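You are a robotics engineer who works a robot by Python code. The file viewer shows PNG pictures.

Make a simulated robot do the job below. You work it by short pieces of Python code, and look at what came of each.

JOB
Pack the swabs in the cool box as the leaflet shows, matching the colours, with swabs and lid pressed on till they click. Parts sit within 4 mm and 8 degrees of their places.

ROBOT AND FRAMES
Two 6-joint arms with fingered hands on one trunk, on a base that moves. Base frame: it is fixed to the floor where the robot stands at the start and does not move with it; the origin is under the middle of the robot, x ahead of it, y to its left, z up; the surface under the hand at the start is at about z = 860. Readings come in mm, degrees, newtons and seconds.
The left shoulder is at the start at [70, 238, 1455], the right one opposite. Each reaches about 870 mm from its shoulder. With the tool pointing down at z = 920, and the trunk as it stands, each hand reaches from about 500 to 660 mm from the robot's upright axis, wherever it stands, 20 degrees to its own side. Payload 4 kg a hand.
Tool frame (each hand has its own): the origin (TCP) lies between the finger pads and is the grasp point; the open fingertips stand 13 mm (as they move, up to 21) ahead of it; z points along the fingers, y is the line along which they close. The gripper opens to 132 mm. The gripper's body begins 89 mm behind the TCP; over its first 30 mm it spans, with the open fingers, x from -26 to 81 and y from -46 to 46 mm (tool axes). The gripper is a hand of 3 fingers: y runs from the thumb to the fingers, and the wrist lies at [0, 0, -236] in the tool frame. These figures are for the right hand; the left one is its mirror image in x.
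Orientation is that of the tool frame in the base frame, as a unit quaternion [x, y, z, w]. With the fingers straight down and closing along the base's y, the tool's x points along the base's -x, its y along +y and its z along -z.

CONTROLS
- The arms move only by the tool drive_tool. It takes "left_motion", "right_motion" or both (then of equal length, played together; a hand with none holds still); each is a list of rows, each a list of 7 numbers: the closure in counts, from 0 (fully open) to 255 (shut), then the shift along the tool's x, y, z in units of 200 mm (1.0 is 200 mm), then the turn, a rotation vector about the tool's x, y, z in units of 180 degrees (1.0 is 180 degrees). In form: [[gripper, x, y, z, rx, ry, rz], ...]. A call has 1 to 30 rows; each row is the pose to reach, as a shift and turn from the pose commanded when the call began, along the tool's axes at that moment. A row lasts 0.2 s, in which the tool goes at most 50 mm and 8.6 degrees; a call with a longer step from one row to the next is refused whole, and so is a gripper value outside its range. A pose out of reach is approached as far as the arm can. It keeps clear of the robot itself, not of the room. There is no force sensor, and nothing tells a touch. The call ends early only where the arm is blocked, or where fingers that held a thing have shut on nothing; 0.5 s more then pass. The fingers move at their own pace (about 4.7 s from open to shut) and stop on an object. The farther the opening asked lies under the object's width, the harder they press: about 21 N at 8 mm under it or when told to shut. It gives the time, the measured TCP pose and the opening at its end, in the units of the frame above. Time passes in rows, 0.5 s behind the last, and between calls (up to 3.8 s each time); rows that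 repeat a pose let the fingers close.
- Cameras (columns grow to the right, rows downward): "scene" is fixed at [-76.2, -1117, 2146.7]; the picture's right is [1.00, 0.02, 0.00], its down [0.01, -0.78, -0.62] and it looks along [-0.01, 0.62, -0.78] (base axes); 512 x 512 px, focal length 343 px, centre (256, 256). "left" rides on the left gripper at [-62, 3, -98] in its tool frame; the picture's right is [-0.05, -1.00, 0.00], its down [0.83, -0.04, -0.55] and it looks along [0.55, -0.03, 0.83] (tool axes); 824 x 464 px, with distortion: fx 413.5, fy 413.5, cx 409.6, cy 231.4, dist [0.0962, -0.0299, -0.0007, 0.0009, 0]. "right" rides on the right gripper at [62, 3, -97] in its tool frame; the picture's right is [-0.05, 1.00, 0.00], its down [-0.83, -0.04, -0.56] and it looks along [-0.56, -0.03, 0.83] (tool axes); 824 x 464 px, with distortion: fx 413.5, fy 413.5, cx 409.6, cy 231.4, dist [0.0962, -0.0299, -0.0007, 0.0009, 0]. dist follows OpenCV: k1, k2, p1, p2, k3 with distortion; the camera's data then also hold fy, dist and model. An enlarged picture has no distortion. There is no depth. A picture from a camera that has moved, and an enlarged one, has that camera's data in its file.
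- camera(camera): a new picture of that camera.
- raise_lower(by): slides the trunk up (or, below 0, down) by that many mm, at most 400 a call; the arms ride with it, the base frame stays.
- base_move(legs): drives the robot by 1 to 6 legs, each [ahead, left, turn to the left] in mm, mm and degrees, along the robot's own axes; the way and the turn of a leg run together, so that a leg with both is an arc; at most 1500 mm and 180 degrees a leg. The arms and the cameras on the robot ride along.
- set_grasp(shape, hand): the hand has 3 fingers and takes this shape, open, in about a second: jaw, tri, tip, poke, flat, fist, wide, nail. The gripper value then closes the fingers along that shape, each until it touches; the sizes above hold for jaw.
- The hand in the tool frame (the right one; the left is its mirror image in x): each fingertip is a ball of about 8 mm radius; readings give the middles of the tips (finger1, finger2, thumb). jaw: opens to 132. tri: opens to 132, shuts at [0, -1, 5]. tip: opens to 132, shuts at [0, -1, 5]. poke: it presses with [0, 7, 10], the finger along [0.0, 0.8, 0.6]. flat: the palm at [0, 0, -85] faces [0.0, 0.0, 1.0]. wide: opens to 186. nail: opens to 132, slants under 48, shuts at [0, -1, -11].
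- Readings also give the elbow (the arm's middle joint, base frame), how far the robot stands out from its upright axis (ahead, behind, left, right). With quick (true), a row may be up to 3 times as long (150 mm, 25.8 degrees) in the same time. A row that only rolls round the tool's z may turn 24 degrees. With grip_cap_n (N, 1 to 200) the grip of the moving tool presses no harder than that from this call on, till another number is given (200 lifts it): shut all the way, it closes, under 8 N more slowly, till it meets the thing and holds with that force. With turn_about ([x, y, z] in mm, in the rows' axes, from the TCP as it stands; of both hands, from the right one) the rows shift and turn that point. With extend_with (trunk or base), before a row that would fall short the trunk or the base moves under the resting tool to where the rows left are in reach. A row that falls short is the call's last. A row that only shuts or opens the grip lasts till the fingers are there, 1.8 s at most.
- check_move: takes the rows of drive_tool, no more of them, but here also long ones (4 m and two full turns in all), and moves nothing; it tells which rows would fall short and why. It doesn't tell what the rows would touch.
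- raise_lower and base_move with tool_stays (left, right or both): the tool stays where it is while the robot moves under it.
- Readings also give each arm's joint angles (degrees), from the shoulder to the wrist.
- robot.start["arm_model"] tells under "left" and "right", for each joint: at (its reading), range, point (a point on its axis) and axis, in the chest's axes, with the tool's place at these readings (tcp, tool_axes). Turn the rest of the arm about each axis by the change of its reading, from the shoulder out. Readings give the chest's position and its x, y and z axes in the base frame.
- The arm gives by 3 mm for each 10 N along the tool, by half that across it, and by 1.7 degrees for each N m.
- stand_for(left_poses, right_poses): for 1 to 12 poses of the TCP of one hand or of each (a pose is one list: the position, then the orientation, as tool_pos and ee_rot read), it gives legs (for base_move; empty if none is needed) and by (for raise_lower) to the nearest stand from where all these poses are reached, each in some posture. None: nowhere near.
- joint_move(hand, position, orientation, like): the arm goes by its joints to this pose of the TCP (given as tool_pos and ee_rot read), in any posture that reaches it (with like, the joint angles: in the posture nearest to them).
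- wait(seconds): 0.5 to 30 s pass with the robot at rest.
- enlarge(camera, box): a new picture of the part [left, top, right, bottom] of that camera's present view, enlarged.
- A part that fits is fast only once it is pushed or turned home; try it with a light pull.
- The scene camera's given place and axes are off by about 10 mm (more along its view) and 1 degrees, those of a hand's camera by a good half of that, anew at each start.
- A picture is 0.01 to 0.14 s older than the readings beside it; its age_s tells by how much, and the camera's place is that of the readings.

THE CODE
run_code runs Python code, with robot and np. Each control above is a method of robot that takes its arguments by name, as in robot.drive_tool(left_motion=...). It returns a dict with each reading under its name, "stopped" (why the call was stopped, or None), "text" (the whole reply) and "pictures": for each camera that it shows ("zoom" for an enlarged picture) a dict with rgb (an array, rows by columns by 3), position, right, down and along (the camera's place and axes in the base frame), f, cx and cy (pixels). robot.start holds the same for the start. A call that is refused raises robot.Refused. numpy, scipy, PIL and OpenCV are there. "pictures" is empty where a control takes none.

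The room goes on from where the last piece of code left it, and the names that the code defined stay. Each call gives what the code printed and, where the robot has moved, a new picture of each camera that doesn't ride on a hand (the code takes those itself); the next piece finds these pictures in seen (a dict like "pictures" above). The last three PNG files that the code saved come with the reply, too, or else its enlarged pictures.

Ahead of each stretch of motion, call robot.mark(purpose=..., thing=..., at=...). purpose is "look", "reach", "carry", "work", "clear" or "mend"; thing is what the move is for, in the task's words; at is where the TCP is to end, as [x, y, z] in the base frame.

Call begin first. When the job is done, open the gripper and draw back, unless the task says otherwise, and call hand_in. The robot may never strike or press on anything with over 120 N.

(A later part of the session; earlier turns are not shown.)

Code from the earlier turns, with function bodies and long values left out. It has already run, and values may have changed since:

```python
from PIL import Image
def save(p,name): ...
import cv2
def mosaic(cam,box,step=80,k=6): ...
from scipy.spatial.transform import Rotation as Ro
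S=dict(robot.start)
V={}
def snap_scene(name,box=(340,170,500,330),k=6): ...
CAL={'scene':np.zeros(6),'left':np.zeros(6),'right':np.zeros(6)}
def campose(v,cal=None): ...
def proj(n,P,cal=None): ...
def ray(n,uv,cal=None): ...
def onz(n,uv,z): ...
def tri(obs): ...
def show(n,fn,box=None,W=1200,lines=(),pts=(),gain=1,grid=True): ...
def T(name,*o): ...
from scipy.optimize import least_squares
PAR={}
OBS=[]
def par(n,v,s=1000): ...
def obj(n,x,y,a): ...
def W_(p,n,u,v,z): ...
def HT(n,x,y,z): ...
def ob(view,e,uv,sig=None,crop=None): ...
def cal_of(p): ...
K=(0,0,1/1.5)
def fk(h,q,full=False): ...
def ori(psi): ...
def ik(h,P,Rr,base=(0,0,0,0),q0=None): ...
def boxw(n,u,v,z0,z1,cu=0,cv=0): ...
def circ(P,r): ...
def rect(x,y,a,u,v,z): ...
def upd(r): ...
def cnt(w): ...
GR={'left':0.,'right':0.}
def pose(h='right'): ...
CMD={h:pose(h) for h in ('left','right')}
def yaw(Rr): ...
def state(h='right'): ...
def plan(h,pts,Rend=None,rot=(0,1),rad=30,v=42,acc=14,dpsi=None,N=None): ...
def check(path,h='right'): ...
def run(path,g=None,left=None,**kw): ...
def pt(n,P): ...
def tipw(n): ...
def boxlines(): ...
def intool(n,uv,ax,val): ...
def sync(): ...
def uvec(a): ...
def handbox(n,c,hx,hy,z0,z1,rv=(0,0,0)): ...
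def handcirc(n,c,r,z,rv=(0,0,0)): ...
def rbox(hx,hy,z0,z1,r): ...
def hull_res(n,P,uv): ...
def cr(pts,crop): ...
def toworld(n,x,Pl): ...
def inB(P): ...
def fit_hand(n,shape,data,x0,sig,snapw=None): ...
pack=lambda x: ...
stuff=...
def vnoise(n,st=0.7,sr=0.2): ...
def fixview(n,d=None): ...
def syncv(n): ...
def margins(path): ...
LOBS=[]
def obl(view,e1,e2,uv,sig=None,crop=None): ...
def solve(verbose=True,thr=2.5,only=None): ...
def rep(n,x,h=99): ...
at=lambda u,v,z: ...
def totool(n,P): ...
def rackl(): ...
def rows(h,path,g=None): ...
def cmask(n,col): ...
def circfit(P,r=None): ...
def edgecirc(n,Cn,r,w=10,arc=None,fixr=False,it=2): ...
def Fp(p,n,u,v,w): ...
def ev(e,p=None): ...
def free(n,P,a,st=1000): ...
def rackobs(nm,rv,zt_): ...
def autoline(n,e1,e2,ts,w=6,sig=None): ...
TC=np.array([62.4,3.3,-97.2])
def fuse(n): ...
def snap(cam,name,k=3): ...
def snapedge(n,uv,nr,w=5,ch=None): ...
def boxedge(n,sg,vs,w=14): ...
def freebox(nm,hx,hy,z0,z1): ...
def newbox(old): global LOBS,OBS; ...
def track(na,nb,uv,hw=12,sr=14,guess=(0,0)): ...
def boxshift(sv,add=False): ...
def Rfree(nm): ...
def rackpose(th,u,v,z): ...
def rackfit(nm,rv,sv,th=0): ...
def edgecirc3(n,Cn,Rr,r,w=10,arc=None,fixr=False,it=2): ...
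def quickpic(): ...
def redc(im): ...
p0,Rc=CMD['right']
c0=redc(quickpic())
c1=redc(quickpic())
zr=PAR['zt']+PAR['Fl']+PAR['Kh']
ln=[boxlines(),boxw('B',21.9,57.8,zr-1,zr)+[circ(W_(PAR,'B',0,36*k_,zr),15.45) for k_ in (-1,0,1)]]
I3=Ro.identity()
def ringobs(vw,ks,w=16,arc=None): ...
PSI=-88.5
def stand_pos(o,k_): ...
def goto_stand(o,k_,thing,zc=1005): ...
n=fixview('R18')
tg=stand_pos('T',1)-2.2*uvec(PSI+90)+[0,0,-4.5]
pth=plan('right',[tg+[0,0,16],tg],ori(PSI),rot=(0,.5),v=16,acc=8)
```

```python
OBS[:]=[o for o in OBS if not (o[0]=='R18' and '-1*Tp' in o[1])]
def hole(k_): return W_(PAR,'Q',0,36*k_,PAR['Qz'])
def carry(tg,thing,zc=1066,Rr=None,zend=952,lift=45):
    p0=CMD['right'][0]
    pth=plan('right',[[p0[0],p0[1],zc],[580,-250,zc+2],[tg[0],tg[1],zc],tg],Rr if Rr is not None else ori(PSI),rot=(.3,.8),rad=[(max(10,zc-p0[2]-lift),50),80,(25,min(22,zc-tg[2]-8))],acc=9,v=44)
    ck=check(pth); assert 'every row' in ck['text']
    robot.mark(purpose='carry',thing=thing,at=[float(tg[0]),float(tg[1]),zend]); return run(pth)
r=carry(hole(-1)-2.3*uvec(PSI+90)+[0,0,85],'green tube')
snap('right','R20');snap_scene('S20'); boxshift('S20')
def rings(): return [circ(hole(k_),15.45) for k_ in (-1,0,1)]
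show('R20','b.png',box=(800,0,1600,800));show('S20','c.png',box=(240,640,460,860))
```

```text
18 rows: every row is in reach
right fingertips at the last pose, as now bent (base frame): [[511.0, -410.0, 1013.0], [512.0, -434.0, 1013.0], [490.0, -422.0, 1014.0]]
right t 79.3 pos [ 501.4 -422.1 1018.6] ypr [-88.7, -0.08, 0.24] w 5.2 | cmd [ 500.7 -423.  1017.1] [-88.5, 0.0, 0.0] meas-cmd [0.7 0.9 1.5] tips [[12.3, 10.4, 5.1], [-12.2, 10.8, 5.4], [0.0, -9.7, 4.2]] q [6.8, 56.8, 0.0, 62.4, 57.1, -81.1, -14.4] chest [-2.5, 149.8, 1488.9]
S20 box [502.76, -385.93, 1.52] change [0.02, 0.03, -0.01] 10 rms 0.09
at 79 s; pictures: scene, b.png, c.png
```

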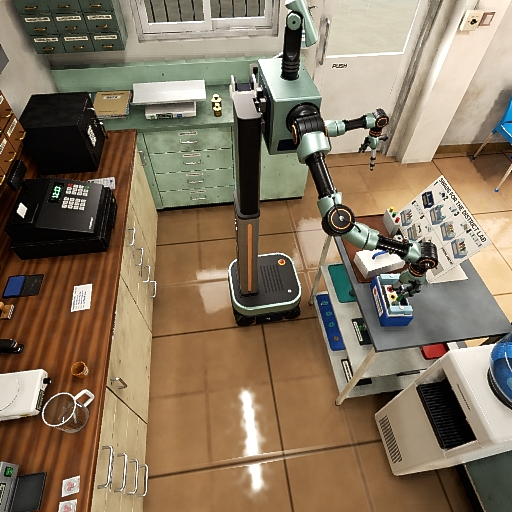

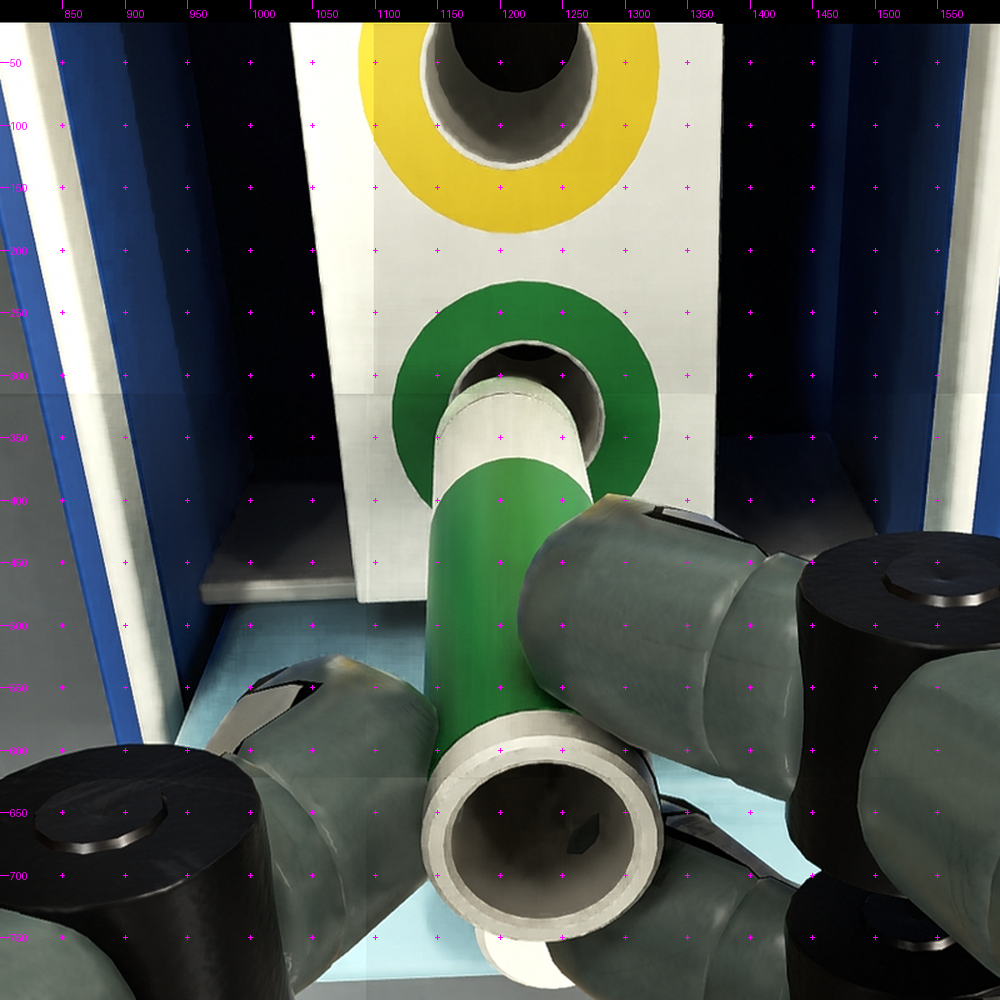

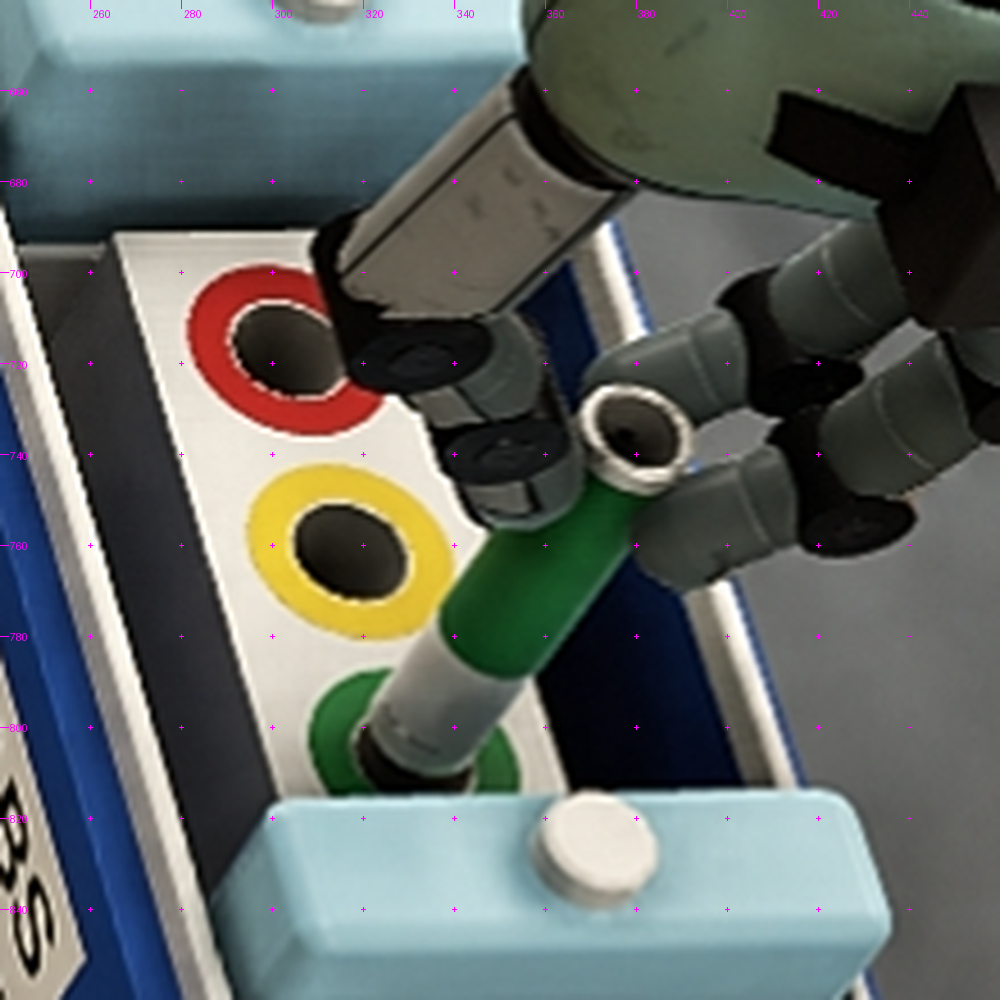

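```python
def arcpts(Cn,Rr,r,a0=0,a1=360,N=24):
    a=np.radians(np.linspace(a0,a1,N,endpoint=(a1-a0)<360)); f=lambda a:Cn+r*Rr.apply(np.c_[np.cos(a),np.sin(a),0*a]); return f(a),f(a+.002)
def sidepts(Cn,Rr,r,ws,eye,sg):
    ax=Rr.apply([0,0,1.]); d=eye-Cn; d=d-ax*(d@ax); D=np.linalg.norm(d); d/=D; s_=np.cross(ax,d); c_=r/D
    P=Cn+r*(c_*d+sg*np.sqrt(1-c_*c_)*s_)+np.outer(ws,ax); return P,P+.05*ax
def icp(feat,x0,sig,rv,widths=(14,7,4),sw=(4,2,2),fn=None,boxes=None):
    names=list(x0)+[f'v{i}' for i in range(6)]; m=np.array([x0[k] for k in x0]+[0]*6,float); s=np.array([sig[k] for k in x0]+[.6]*3+[.12]*3); x=m.copy()
    def pr(x):
        p=dict(zip(names,x)); cal=dict(CAL); cal['right']=CAL['right']+x[-6:]
        return [(v,proj(v,P,cal),proj(v,P2,cal)) for v,(P,P2) in feat(p)]
    for w,ws in zip(widths,sw):
        dat=[]
        for v,uv,u2 in pr(x):
            t=u2-uv; nr=np.c_[t[:,1],-t[:,0]]; nr/=np.linalg.norm(nr,axis=1)[:,None]; Hh,Ww=V[v]['rgb'].shape[:2]
            ok=(uv[:,0]>70)&(uv[:,0]<Ww-70)&(uv[:,1]>24+w)&(uv[:,1]<Hh-40); e=uv.copy()
            if ok.any(): e[ok]=snapedge(v,uv[ok],nr[ok],ws if v[0]=='S' else w)
            dat.append((e,nr*ok[:,None],0.5 if v[0]=='S' else 1.2))
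        def f(x):
            q=np.concatenate([((uv-e)*nr).sum(1)/sg for (v,uv,_),(e,nr,sg) in zip(pr(x),dat)]); q=np.sign(q)*np.sqrt(np.log1p((q/1.5)**2))*1.5 if w!=widths[0] else np.sign(q)*np.sqrt(2*(np.sqrt(1+q*q)-1))
            return np.r_[q,(x-m)/s]
        r=least_squares(lambda d:f(m+d),x-m,jac='3-point',diff_step=None); x=m+r.x
    p=dict(zip(names,x)); sd=np.sqrt(np.diag(np.linalg.pinv(r.jac.T@r.jac)))
    print(', '.join(f'{k}={p[k]:.2f}±{d:.2f}' for k,d in zip(names,sd)))
    print(' med res',[(v,round(float(np.median(np.abs(((uv-e)*nr).sum(1)))),1)) for (v,uv,_),(e,nr,sg) in zip(pr(x),dat)])
    n=fixview(rv,x[-6:])
    if boxes:
        ims=[]
        for v,bx in boxes.items():
            show(n if v==rv else v,'_t.jpg',box=bx,W=800,lines=[[P for vv,(P,_) in feat(p) if vv==v]]); ims.append(Image.open('_t.jpg').copy())
        I=Image.new('RGB',(sum(i.width for i in ims),max(i.height for i in ims))); xx=0
        for i in ims: I.paste(i,(xx,0)); xx+=i.width
        I.save(fn or 'fit.png')
    return p,n
def tilt(p,a='b',b='c'): return Ro.from_euler('YX',[p[a],p[b]],degrees=True)
SH=dict(Lb=54,L=80,rb=7,ro=8); SHs=dict(Lb=5,L=5,rb=1,ro=.3)
def tubefit(rv,sv,k_,b0=2.0,y0=4.7,z0=-5,**kw):
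    top=HT(rv,0,y0,z0); eh,es=campose(V[rv])[0],campose(V[sv])[0]
    def feat(p):
        T_=np.array([p['x'],p['y'],p['z']]); Rr=tilt(p); ax=Rr.apply([0,0,1.]); dq=np.array([p['qx'],p['qy'],0])
        F=[(rv,arcpts(T_,Rr,6.03)),(sv,arcpts(T_,Rr,6.03,N=16)),(rv,arcpts(T_-p['Lb']*ax,Rr,p['ro'],40,160,10)),(sv,arcpts(T_-p['Lb']*ax,Rr,p['ro'],170,290,8)),
           (rv,arcpts(T_-p['L']*ax,Rr,p['rb'],30,140,10)),(sv,arcpts(T_-p['L']*ax,Rr,p['rb'],180,280,6)),
           (rv,sidepts(T_,Rr,p['ro'],[-58,-63,-68,-72],eh,1)),(rv,sidepts(T_,Rr,p['ro'],[-62,-66,-70,-72],eh,-1)),
           (sv,sidepts(T_,Rr,p['ro'],[-40,-48,-58,-64,-70],es,1)),(sv,sidepts(T_,Rr,p['ro'],[-40,-48,-58,-64,-70],es,-1)),
           (rv,arcpts(hole(k_)+dq,I3,15.45,-25,215,24)),(sv,arcpts(hole(k_)+dq,I3,15.45,110,190,8))]
        if k_<1: F+=[(rv,arcpts(hole(k_+1)+dq,I3,15.45,185,355,16)),(sv,arcpts(hole(k_+1)+dq,I3,15.45,70,280,14))]
        else: F+=[(rv,arcpts(hole(0)+dq,I3,15.45,140,210,8)),(sv,arcpts(hole(0)+dq,I3,15.45,110,270,10))]
        return F
    x0=dict(x=top[0],y=top[1],z=top[2],b=b0,c=0,qx=0,qy=0,**SH); sg=dict(x=2,y=2,z=2,b=3,c=3,qx=.3,qy=.3,**SHs)
    c_=proj(sv,hole(k_)+[0,0,45])
    p,n=icp(feat,x0,sg,rv,boxes={rv:(950,0,1500,800),sv:(c_[0]-65,c_[1]-80,c_[0]+65,c_[1]+70)},**kw)
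    T_=np.array([p['x'],p['y'],p['z']]); foot=T_-p['L']*tilt(p).apply([0,0,1.]); hl=hole(k_)+[p['qx'],p['qy'],0]
    print('foot-hole',np.round(foot-hl,2).tolist(),'top in tool',np.round(totool(n,T_),2).tolist(),'foot in tool',np.round(totool(n,foot),2).tolist()); return p,n,T_,foot,hl
print(tri([('R20',(1208,345)),('S20',cr([(425,728)],(240,640,1000/220))[0])]),tri([('R20',(1209,425)),('S20',cr([(495,630)],(240,640,1000/220))[0])]),HT('R20',0,4.7,-5))
p,n,T_,foot,hl=tubefit('R20','S20',-1)
```

```text
(array([ 501.9, -421.7,  939.7]), array([0.5, 0.5])) (array([ 502.5, -422. ,  968.8]), array([0.5, 0.5])) [ 505.2 -421.6 1023.7]
x=504.87±0.12, y=-422.01±0.14, z=1023.98±0.22, b=2.59±0.09, c=-0.77±0.11, qx=0.09±0.09, qy=-0.05±0.11, Lb=54.83±0.24, L=82.68±0.44, rb=7.94±0.16, ro=8.05±0.05, v0=0.08±0.24, v1=0.12±0.32, v2=0.74±0.28, v3=0.02±0.09, v4=-0.03±0.08, v5=0.02±0.08
 med res [('R20', 0.1), ('S20', 0.4), ('R20', 0.3), ('S20', 0.1), ('R20', 0.2), ('S20', 0.0), ('R20', 0.2), ('R20', 0.2), ('S20', 0.7), ('S20', 1.0), ('R20', 0.2), ('S20', 0.0), ('R20', 0.1), ('S20', 0.1)]
R20 corrected tcp [ 500.6 -422.2 1018.1] shift [ 0.  -0.5 -0.6] ypr [-88.66, -0.13, 0.21]
foot-hole [-1.99, -0.18, 9.33] top in tool [0.1, 4.34, -5.85] foot in tool [-0.73, 0.27, 76.73]
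at 79 s; pictures: fit.png
```

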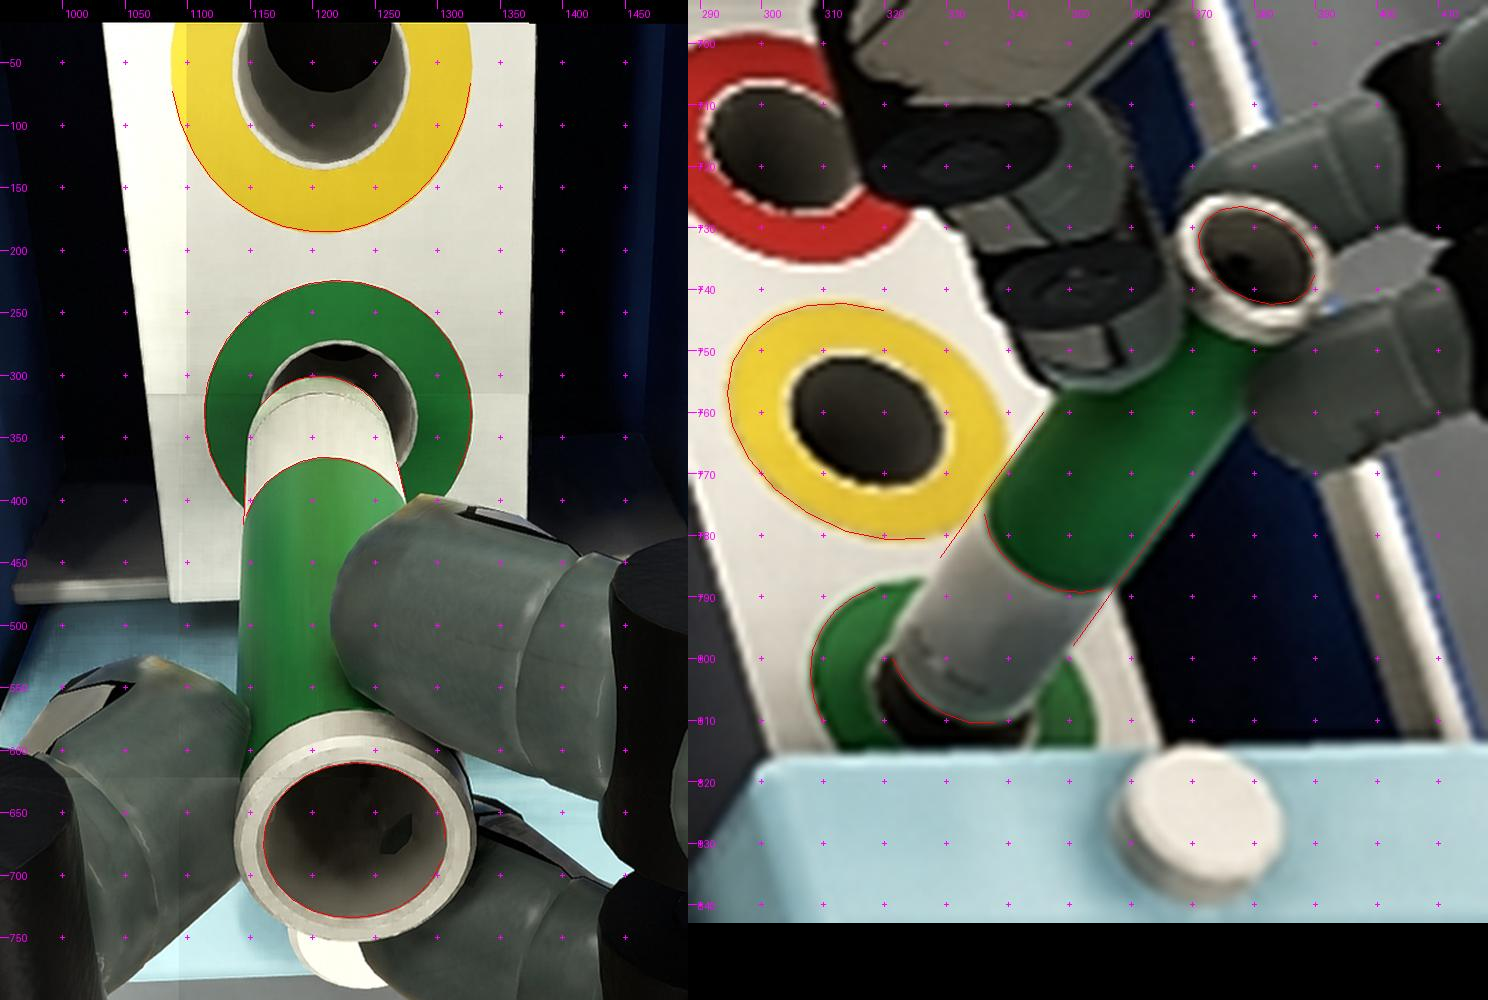

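```python
SH.update(Lb=54.8,L=82.7,rb=7.94,ro=8.05); SHs.update(Lb=.15,L=.25,rb=.08,ro=.03)
def place_fn(n,p,foot,hl,frac=1.0):
    syncv(n); p0,Rc=CMD['right']; Rf=Ro.from_rotvec(tilt(p).inv().as_rotvec()*frac); off=foot-hl
    def at(dz,f=1.0,dxy=(0,0)):
        Rr=Ro.from_rotvec(Rf.as_rotvec()*f); ft=hl+[off[0]*(1-f)+dxy[0],off[1]*(1-f)+dxy[1],dz]; return ft+Rr.apply(p0-foot),Rr*Rc
    return at
at=place_fn(n,p,foot,hl)
r=run([at(8.5,.5),at(7),at(4.5),at(3)])
def look(i,sb=(360,265,440,345)):
    snap('right',f'R{i}');snap_scene(f'S{i}'); return f'R{i}',f'S{i}'
p,n,T_,foot,hl=tubefit(*look(21),-1,b0=0,y0=4.3,z0=-5.8)
```

```text
right t 80.4 pos [ 498.3 -421.6 1012.3] ypr [-88.69, 0.62, 2.6] w 5.2 | cmd [ 499.1 -423.1 1011.7] [-88.66, 0.58, 2.82] meas-cmd [-0.8  1.5  0.6] tips [[12.3, 10.4, 5.1], [-12.2, 10.8, 5.4], [0.0, -9.7, 4.2]] q [3.2, 58.3, 0.0, 63.7, 61.0, -76.9, -14.1] chest [-2.3, 149.8, 1488.9]
x=502.66±0.12, y=-422.22±0.13, z=1018.07±0.18, b=0.29±0.09, c=0.03±0.10, qx=0.15±0.09, qy=-0.07±0.11, Lb=54.83±0.12, L=82.72±0.21, rb=7.94±0.06, ro=8.05±0.03, v0=0.54±0.22, v1=0.40±0.30, v2=0.46±0.25, v3=-0.02±0.09, v4=-0.01±0.08, v5=-0.04±0.08
 med res [('R21', 0.0), ('S21', 0.0), ('R21', 0.2), ('S21', 0.0), ('R21', 0.1), ('S21', 1.0), ('R21', 0.3), ('R21', 0.4), ('S21', 0.5), ('S21', 0.7), ('R21', 0.2), ('S21', 0.0), ('R21', 0.2), ('S21', 0.3)]
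R21 corrected tcp [ 498.6 -422.4 1011.9] shift [ 0.5 -0.6 -0.1] ypr [-88.7, 0.65, 2.56]
foot-hole [-0.94, 0.8, 3.29] top in tool [0.16, 4.35, -5.94] foot in tool [-0.73, 0.23, 76.67]
at 80 s; pictures: scene, fit.png
```

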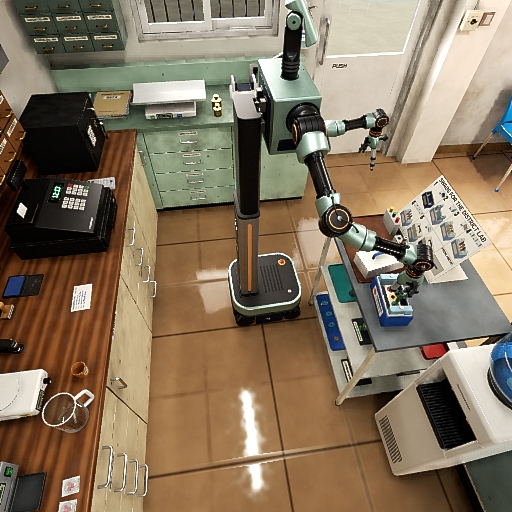

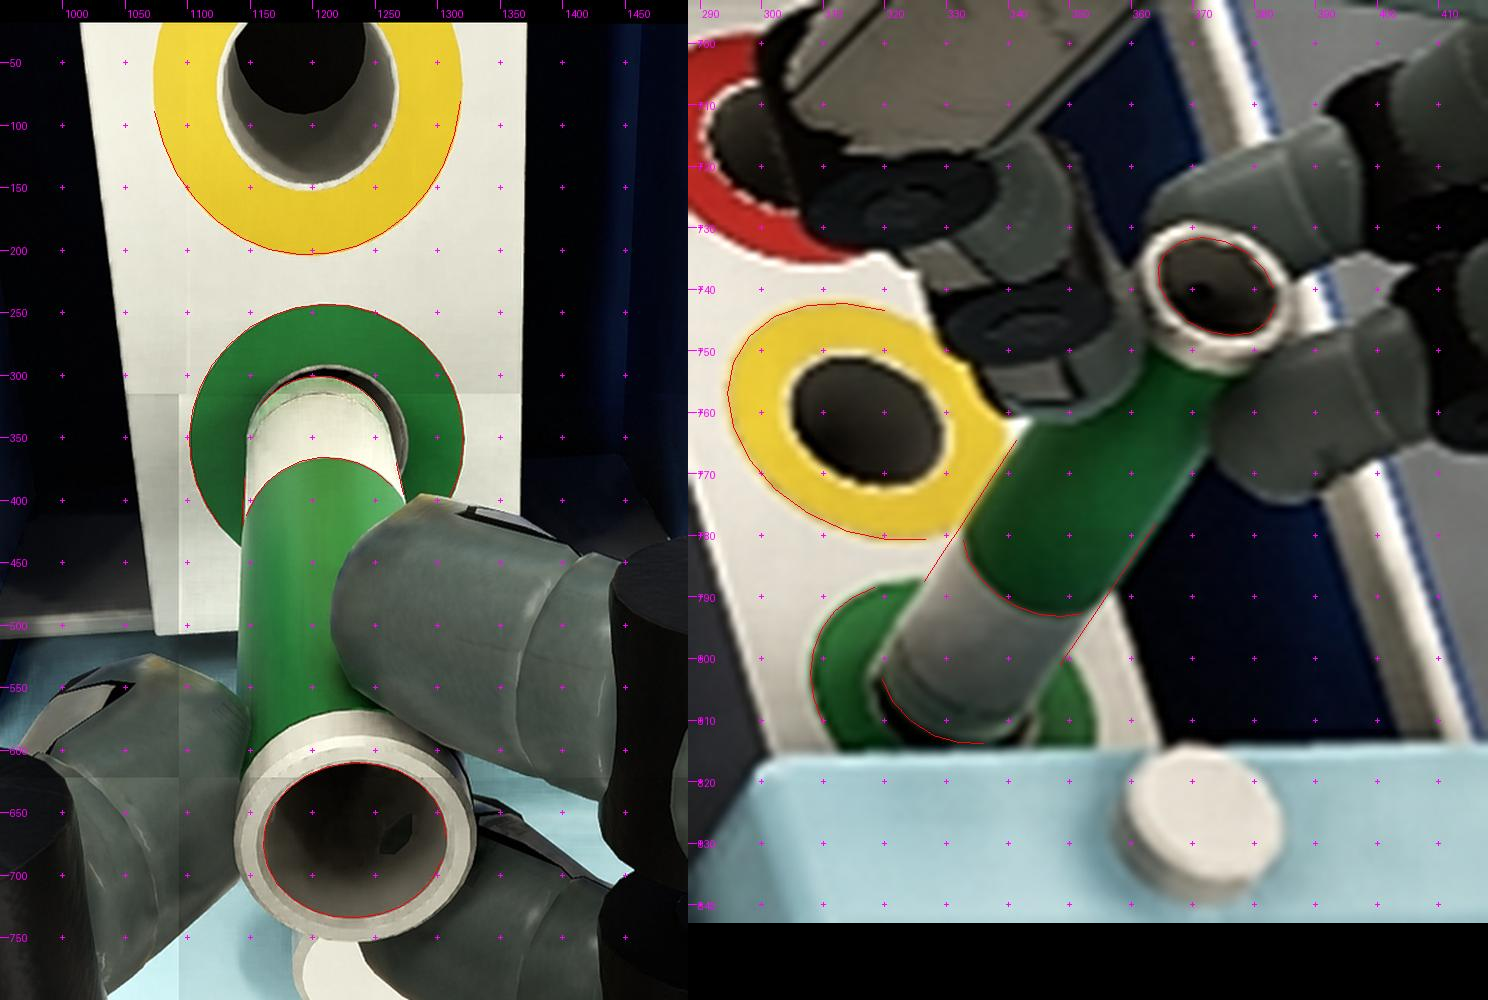

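```python
at=place_fn(n,p,foot,hl,frac=0)
r=run([at(1.3)])
p,n,T_,foot,hl=tubefit(*look(22),-1,b0=0.3,y0=4.3,z0=-5.9)
```

```text
right t 80.9 pos [ 500.1 -422.7 1010.5] ypr [-88.53, 0.69, 2.68] w 5.2 | cmd [ 499.5 -423.2 1009.9] [-88.7, 0.65, 2.56] meas-cmd [0.6 0.5 0.6] tips [[12.3, 10.4, 5.1], [-12.2, 10.8, 5.4], [0.0, -9.7, 4.2]] q [3.9, 57.7, 0.0, 62.8, 60.5, -76.8, -14.8] chest [-2.7, 149.7, 1488.9]
x=502.73±0.12, y=-423.28±0.13, z=1015.79±0.18, b=0.22±0.09, c=0.15±0.10, qx=0.10±0.09, qy=-0.03±0.11, Lb=54.81±0.12, L=82.56±0.21, rb=7.92±0.06, ro=8.05±0.03, v0=-1.16±0.23, v1=0.40±0.30, v2=0.76±0.25, v3=-0.03±0.09, v4=-0.10±0.08, v5=0.02±0.08
 med res [('R22', 0.0), ('S22', 0.4), ('R22', 0.2), ('S22', 0.1), ('R22', 0.2), ('S22', 1.1), ('R22', 0.3), ('R22', 0.3), ('S22', 0.5), ('S22', 0.3), ('R22', 0.3), ('S22', 0.0), ('R22', 0.0), ('S22', 0.0)]
R22 corrected tcp [ 498.7 -423.4 1009.7] shift [-1.4 -0.8 -0.5] ypr [-88.65, 0.71, 2.64]
foot-hole [-0.71, -0.15, 1.17] top in tool [0.11, 4.34, -5.86] foot in tool [-0.69, 0.24, 76.59]
at 81 s; pictures: scene, fit.png
```

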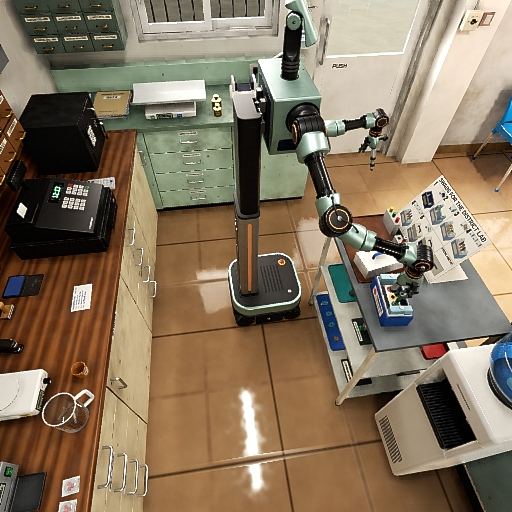

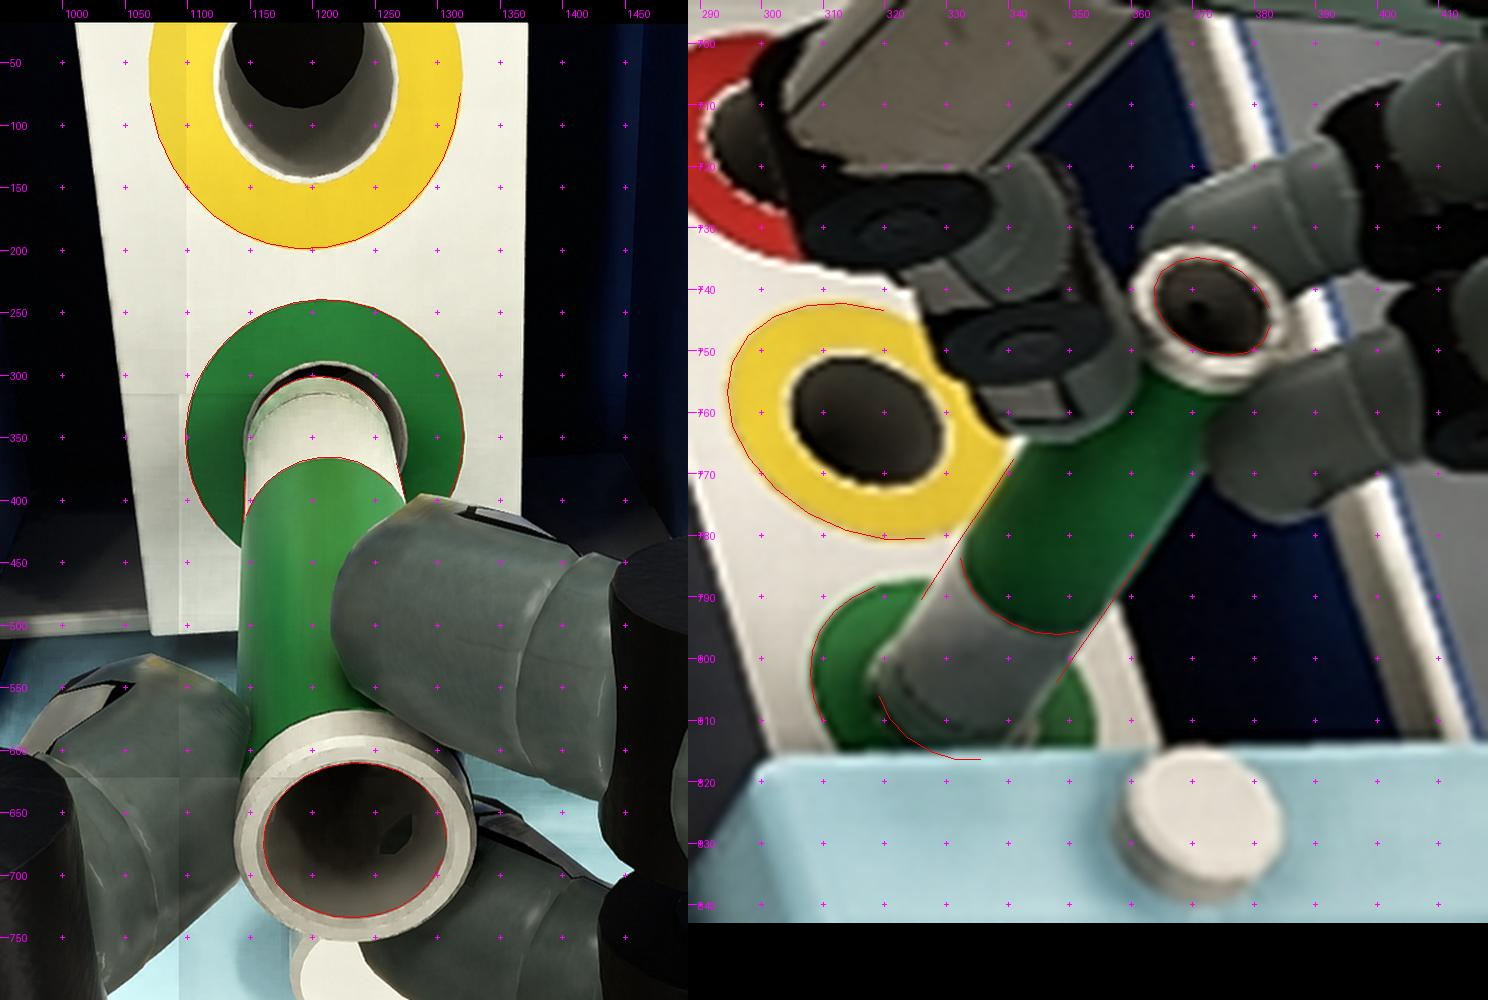

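```python
def fpose():
    c=robot.camera(camera='right')['pictures']['right']; Rt=Ro.from_quat(S['right_ee_rot'])
    return (np.array(S['right_tool_pos'])+np.array(c['position'])-Rt.apply(TC))/2
def mouth():
    z=robot.enlarge(camera='right',box=[330,170,490,260])['pictures']['zoom']['rgb']; return z.astype(np.float32)
def mshift(a,b):
    m=cv2.matchTemplate(b,a[130:410,270:550],cv2.TM_CCOEFF_NORMED); _,mx,_,l=cv2.minMaxLoc(m); return (np.array(l)-[270,130])/20.,round(mx,2)
at=place_fn(n,p,foot,hl,frac=0); m0=mouth()
r=run([at(1.0,1,(.15,0)),at(-1,1,(.15,0)),at(-5,1,(.15,0))])
print(fpose()-CMD['right'][0],mshift(m0,mouth()))
snap('right','R23');show('R23','b.png',box=(950,0,1500,800),W=600)
```

```text
right t 82.0 pos [ 500.3 -422.9 1002.7] ypr [-88.69, 0.7, 2.52] w 5.2 | cmd [ 499.5 -423.3 1003.6] [-88.65, 0.71, 2.64] meas-cmd [ 0.8  0.4 -0.9] tips [[12.3, 10.4, 5.1], [-12.2, 10.8, 5.4], [0.0, -9.7, 4.2]] q [4.8, 56.6, 0.0, 61.3, 59.2, -76.6, -15.7] chest [-2.4, 149.8, 1488.9]
[ 0.1  0.5 -0.8] (array([0., 0.]), 1.0)
at 82 s; pictures: scene, b.png
```

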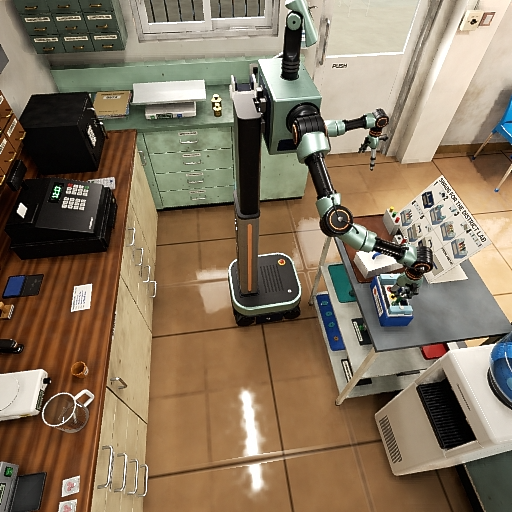

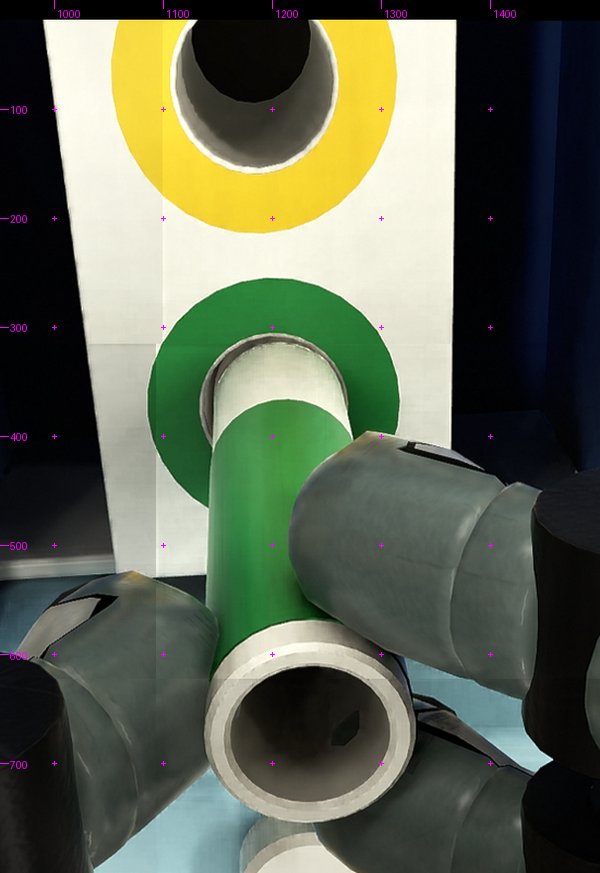

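```python
r=run(plan('right',[at(-56.3,1,(-.3,0))[0]],v=18,acc=8)); print(fpose()-CMD['right'][0],mshift(m0,mouth()))
assert (fpose()-CMD['right'][0])[2]<3
robot.mark(purpose='clear',thing='green tube',at=[499,-423,1010])
r=run([CMD['right']],cnt(24))
CMD['right']=(fpose(),CMD['right'][1])
def goto_stand(o,k_,thing,zc=1005,off=4.4):
    p0=CMD['right'][0]; tg=stand_pos(o,k_)-off*uvec(PSI+90)+[0,0,24]
    pth=plan('right',[[p0[0],p0[1],zc+8],[tg[0],tg[1],max(zc,tg[2]+20)],tg],ori(PSI),rot=(.15,.9),rad=[(20,40),(50,20)],v=46,acc=13)
    ck=check(pth); assert 'every row' in ck['text']
    robot.mark(purpose='reach',thing=thing,at=[float(x) for x in tg-[0,0,28]])
    return run(pth,cnt(24))
r=goto_stand('T',-1,'yellow tube')
look(24); boxshift('S24')
ZT=PAR['Qz']-56+82.7
show('R24','b.png',W=1648,lines=[stuff(),tipw('R24')]);show('S24','c.png',box=(220,620,480,900),lines=[rings()+[circ(hole(-1)+[0,0,26.7],6)]])
```

```text
right t 83.5 pos [ 499.  -423.8  953.6] ypr [-88.53, 0.69, 2.68] w 5.2 | cmd [ 499.1 -423.3  952.3] [-88.65, 0.71, 2.64] meas-cmd [-0.1 -0.5  1.3] tips [[12.3, 10.4, 5.1], [-12.2, 10.8, 5.4], [0.0, -9.7, 4.2]] q [10.9, 49.8, 0.0, 50.2, 52.7, -72.4, -22.3] chest [-3.0, 150.9, 1489.7]
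[ 0.1 -0.6  1.1] (array([0. , 0.2]), 0.95)
right t 84.7 pos [ 500.  -423.6  952.4] ypr [-88.52, 0.78, 2.6] w 23.2 | cmd [ 499.1 -423.3  952.3] [-88.65, 0.71, 2.64] meas-cmd [ 0.9 -0.3  0.1] tips [[12.5, 20.6, 5.3], [-12.5, 20.0, 4.6], [0.2, -21.1, 4.5]] q [10.8, 49.7, 0.0, 50.2, 52.6, -72.4, -22.2] chest [-2.2, 150.1, 1489.0]
13 rows: every row is in reach
right fingertips at the last pose, as now bent (base frame): [[652.0, -99.0, 969.0], [653.0, -123.0, 969.0], [612.0, -112.0, 970.0]]
right t 87.8 pos [ 633.2 -111.2  974.8] ypr [-88.7, -0.16, -0.0] w 23.2 | cmd [ 632.6 -110.8  974.4] [-88.5, 0.0, 0.0] meas-cmd [ 0.6 -0.4  0.4] tips [[12.5, 20.6, 5.3], [-12.5, 20.0, 4.6], [0.2, -21.1, 4.5]] q [34.2, 14.2, 0.0, 53.8, 11.5, -88.7, 0.4] chest [-1.3, 151.5, 1489.2]
S24 box [502.77, -385.89, 1.55] change [0.02, 0.08, 0.02] 10 rms 0.06
at 88 s; pictures: scene, b.png, c.png
```

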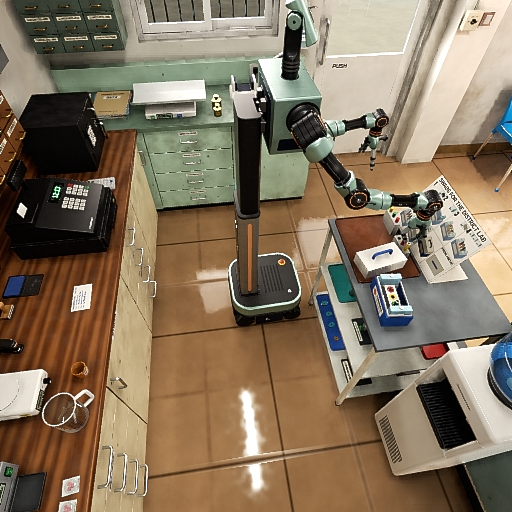

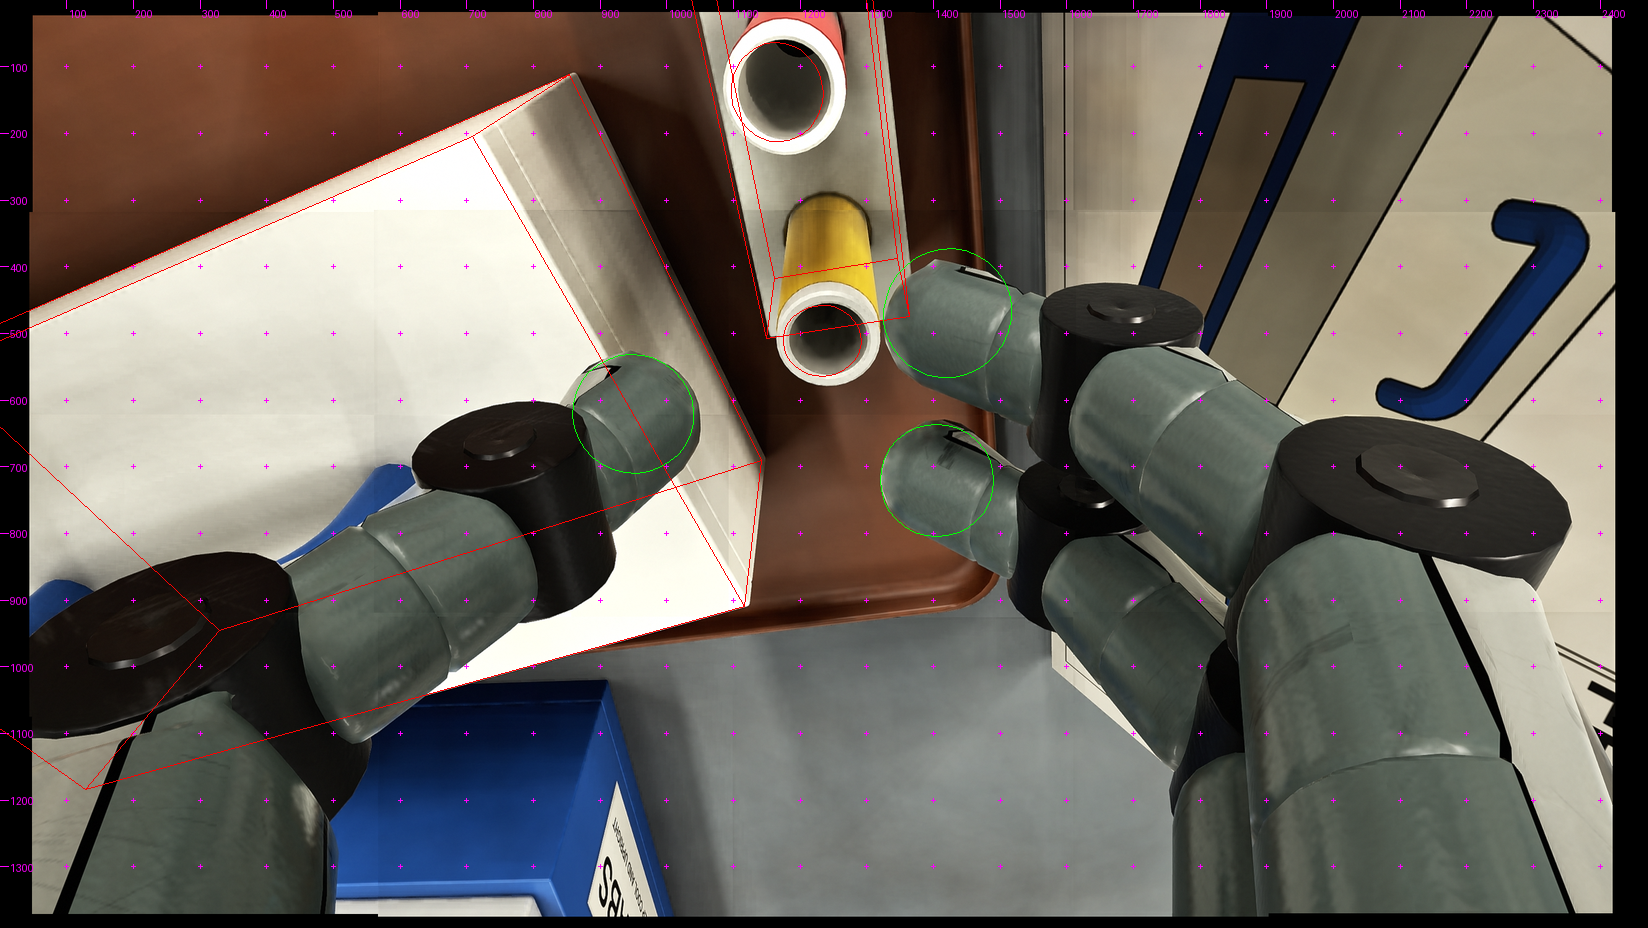

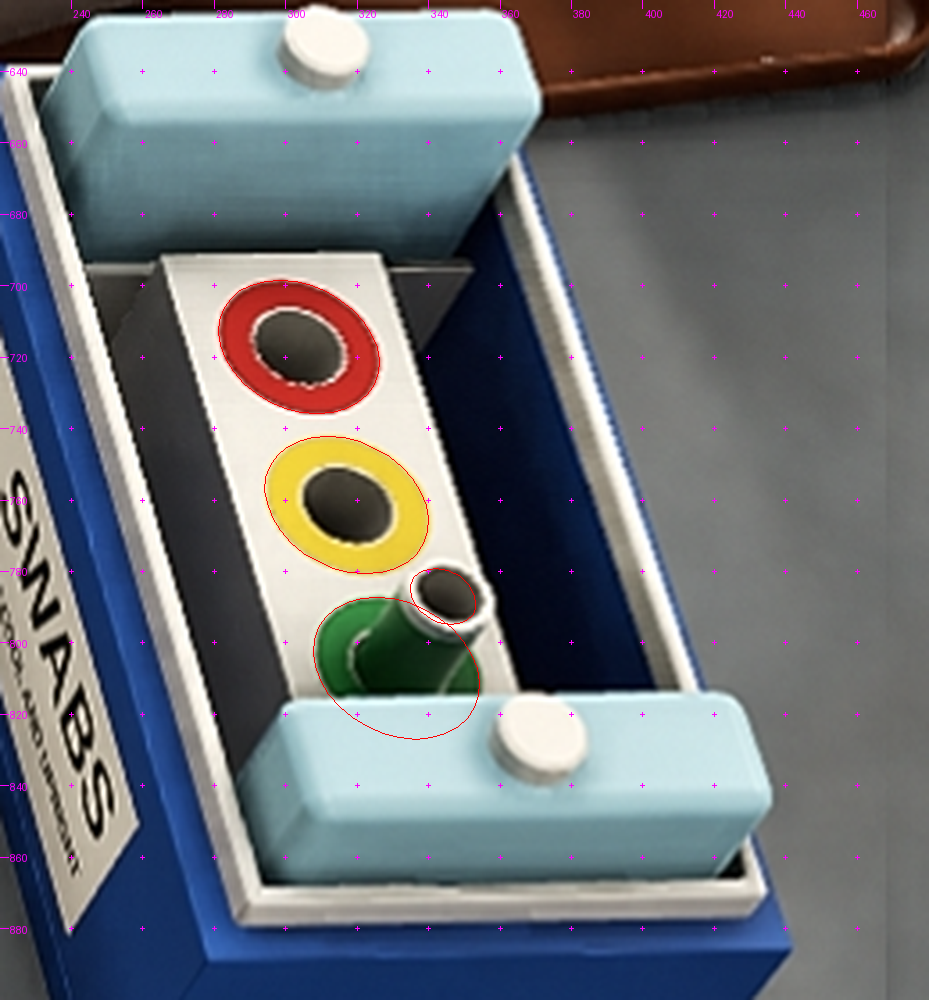

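```python
def grab_tube(rv,k_):
    Cn,rr,q=edgecirc3(rv,stand_pos('T',k_)+[.6,0,0],I3,5.8,w=9); print(np.round(Cn-stand_pos('T',k_),2).tolist(),round(rr,2),round(q,2)); assert abs(rr-6.03)<.2 and q<.08
    syncv(rv); tg=Cn-4.4*uvec(PSI+90)+[0,0,-4.5]
    pth=plan('right',[tg+[0,0,16],tg],v=16,acc=8)
    r=run(pth+[pth[-1]],[GR['right']]*len(pth)+[255],grip_cap_n=10); assert 3<S['right_width']<9 and not r['stopped']
grab_tube('R24',-1)
r=carry(hole(0)-3.5*uvec(PSI+90)+[0,0,84],'yellow tube')
look(25); boxshift('S25')
p,n,T_,foot,hl=tubefit('R25','S25',0,b0=1,y0=4.3,z0=-5.3)
```

```text
[0.88, 0.38, 0.0] 6.03 0.0
right t 90.2 pos [ 634.5 -110.4  945.9] ypr [-88.7, -0.16, -0.0] w 6.4 | cmd [ 633.5 -110.4  945.9] [-88.73, -0.17, -0.04] meas-cmd [1. 0. 0.] tips [[11.5, 10.8, 5.1], [-11.7, 9.3, 5.5], [0.1, -11.1, 2.6]] q [36.0, 13.4, 0.0, 45.7, 10.7, -82.3, -0.6] chest [-1.2, 151.6, 1489.2]
16 rows: every row is in reach
right fingertips at the last pose, as now bent (base frame): [[511.0, -376.0, 1010.0], [509.0, -400.0, 1010.0], [489.0, -388.0, 1012.0]]
right t 93.8 pos [ 500.5 -388.4 1015.5] ypr [-88.22, -0.08, 0.08] w 5.8 | cmd [ 498.7 -387.  1016.1] [-88.5, 0.0, 0.0] meas-cmd [ 1.8 -1.4 -0.6] tips [[11.5, 10.8, 5.1], [-11.7, 9.3, 5.5], [0.1, -11.1, 2.6]] q [3.8, 55.9, 0.0, 69.5, 56.4, -82.1, -8.7] chest [-1.9, 150.1, 1488.8]
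S25 box [502.77, -385.93, 1.52] change [0.02, 0.03, -0.01] 10 rms 0.09
x=503.12±0.12, y=-387.33±0.13, z=1020.62±0.18, b=2.38±0.09, c=-1.91±0.10, qx=0.13±0.09, qy=-0.07±0.11, Lb=54.78±0.12, L=82.75±0.20, rb=7.92±0.06, ro=8.05±0.03, v0=-0.13±0.23, v1=-0.20±0.30, v2=0.20±0.25, v3=0.05±0.09, v4=-0.09±0.08, v5=0.11±0.08
 med res [('R25', 0.1), ('S25', 0.2), ('R25', 0.4), ('S25', 0.1), ('R25', 0.3), ('S25', 1.4), ('R25', 0.4), ('R25', 0.2), ('S25', 0.4), ('S25', 0.7), ('R25', 0.2), ('S25', 0.1), ('R25', 0.3), ('S25', 0.0)]
R25 corrected tcp [ 499.8 -388.6 1015.2] shift [-0.3  0.1 -0.3] ypr [-88.39, -0.03, -0.04]
foot-hole [-2.66, -3.11, 5.93] top in tool [1.18, 3.35, -5.45] foot in tool [-1.43, -0.11, 77.18]
at 94 s; pictures: scene, fit.png
```

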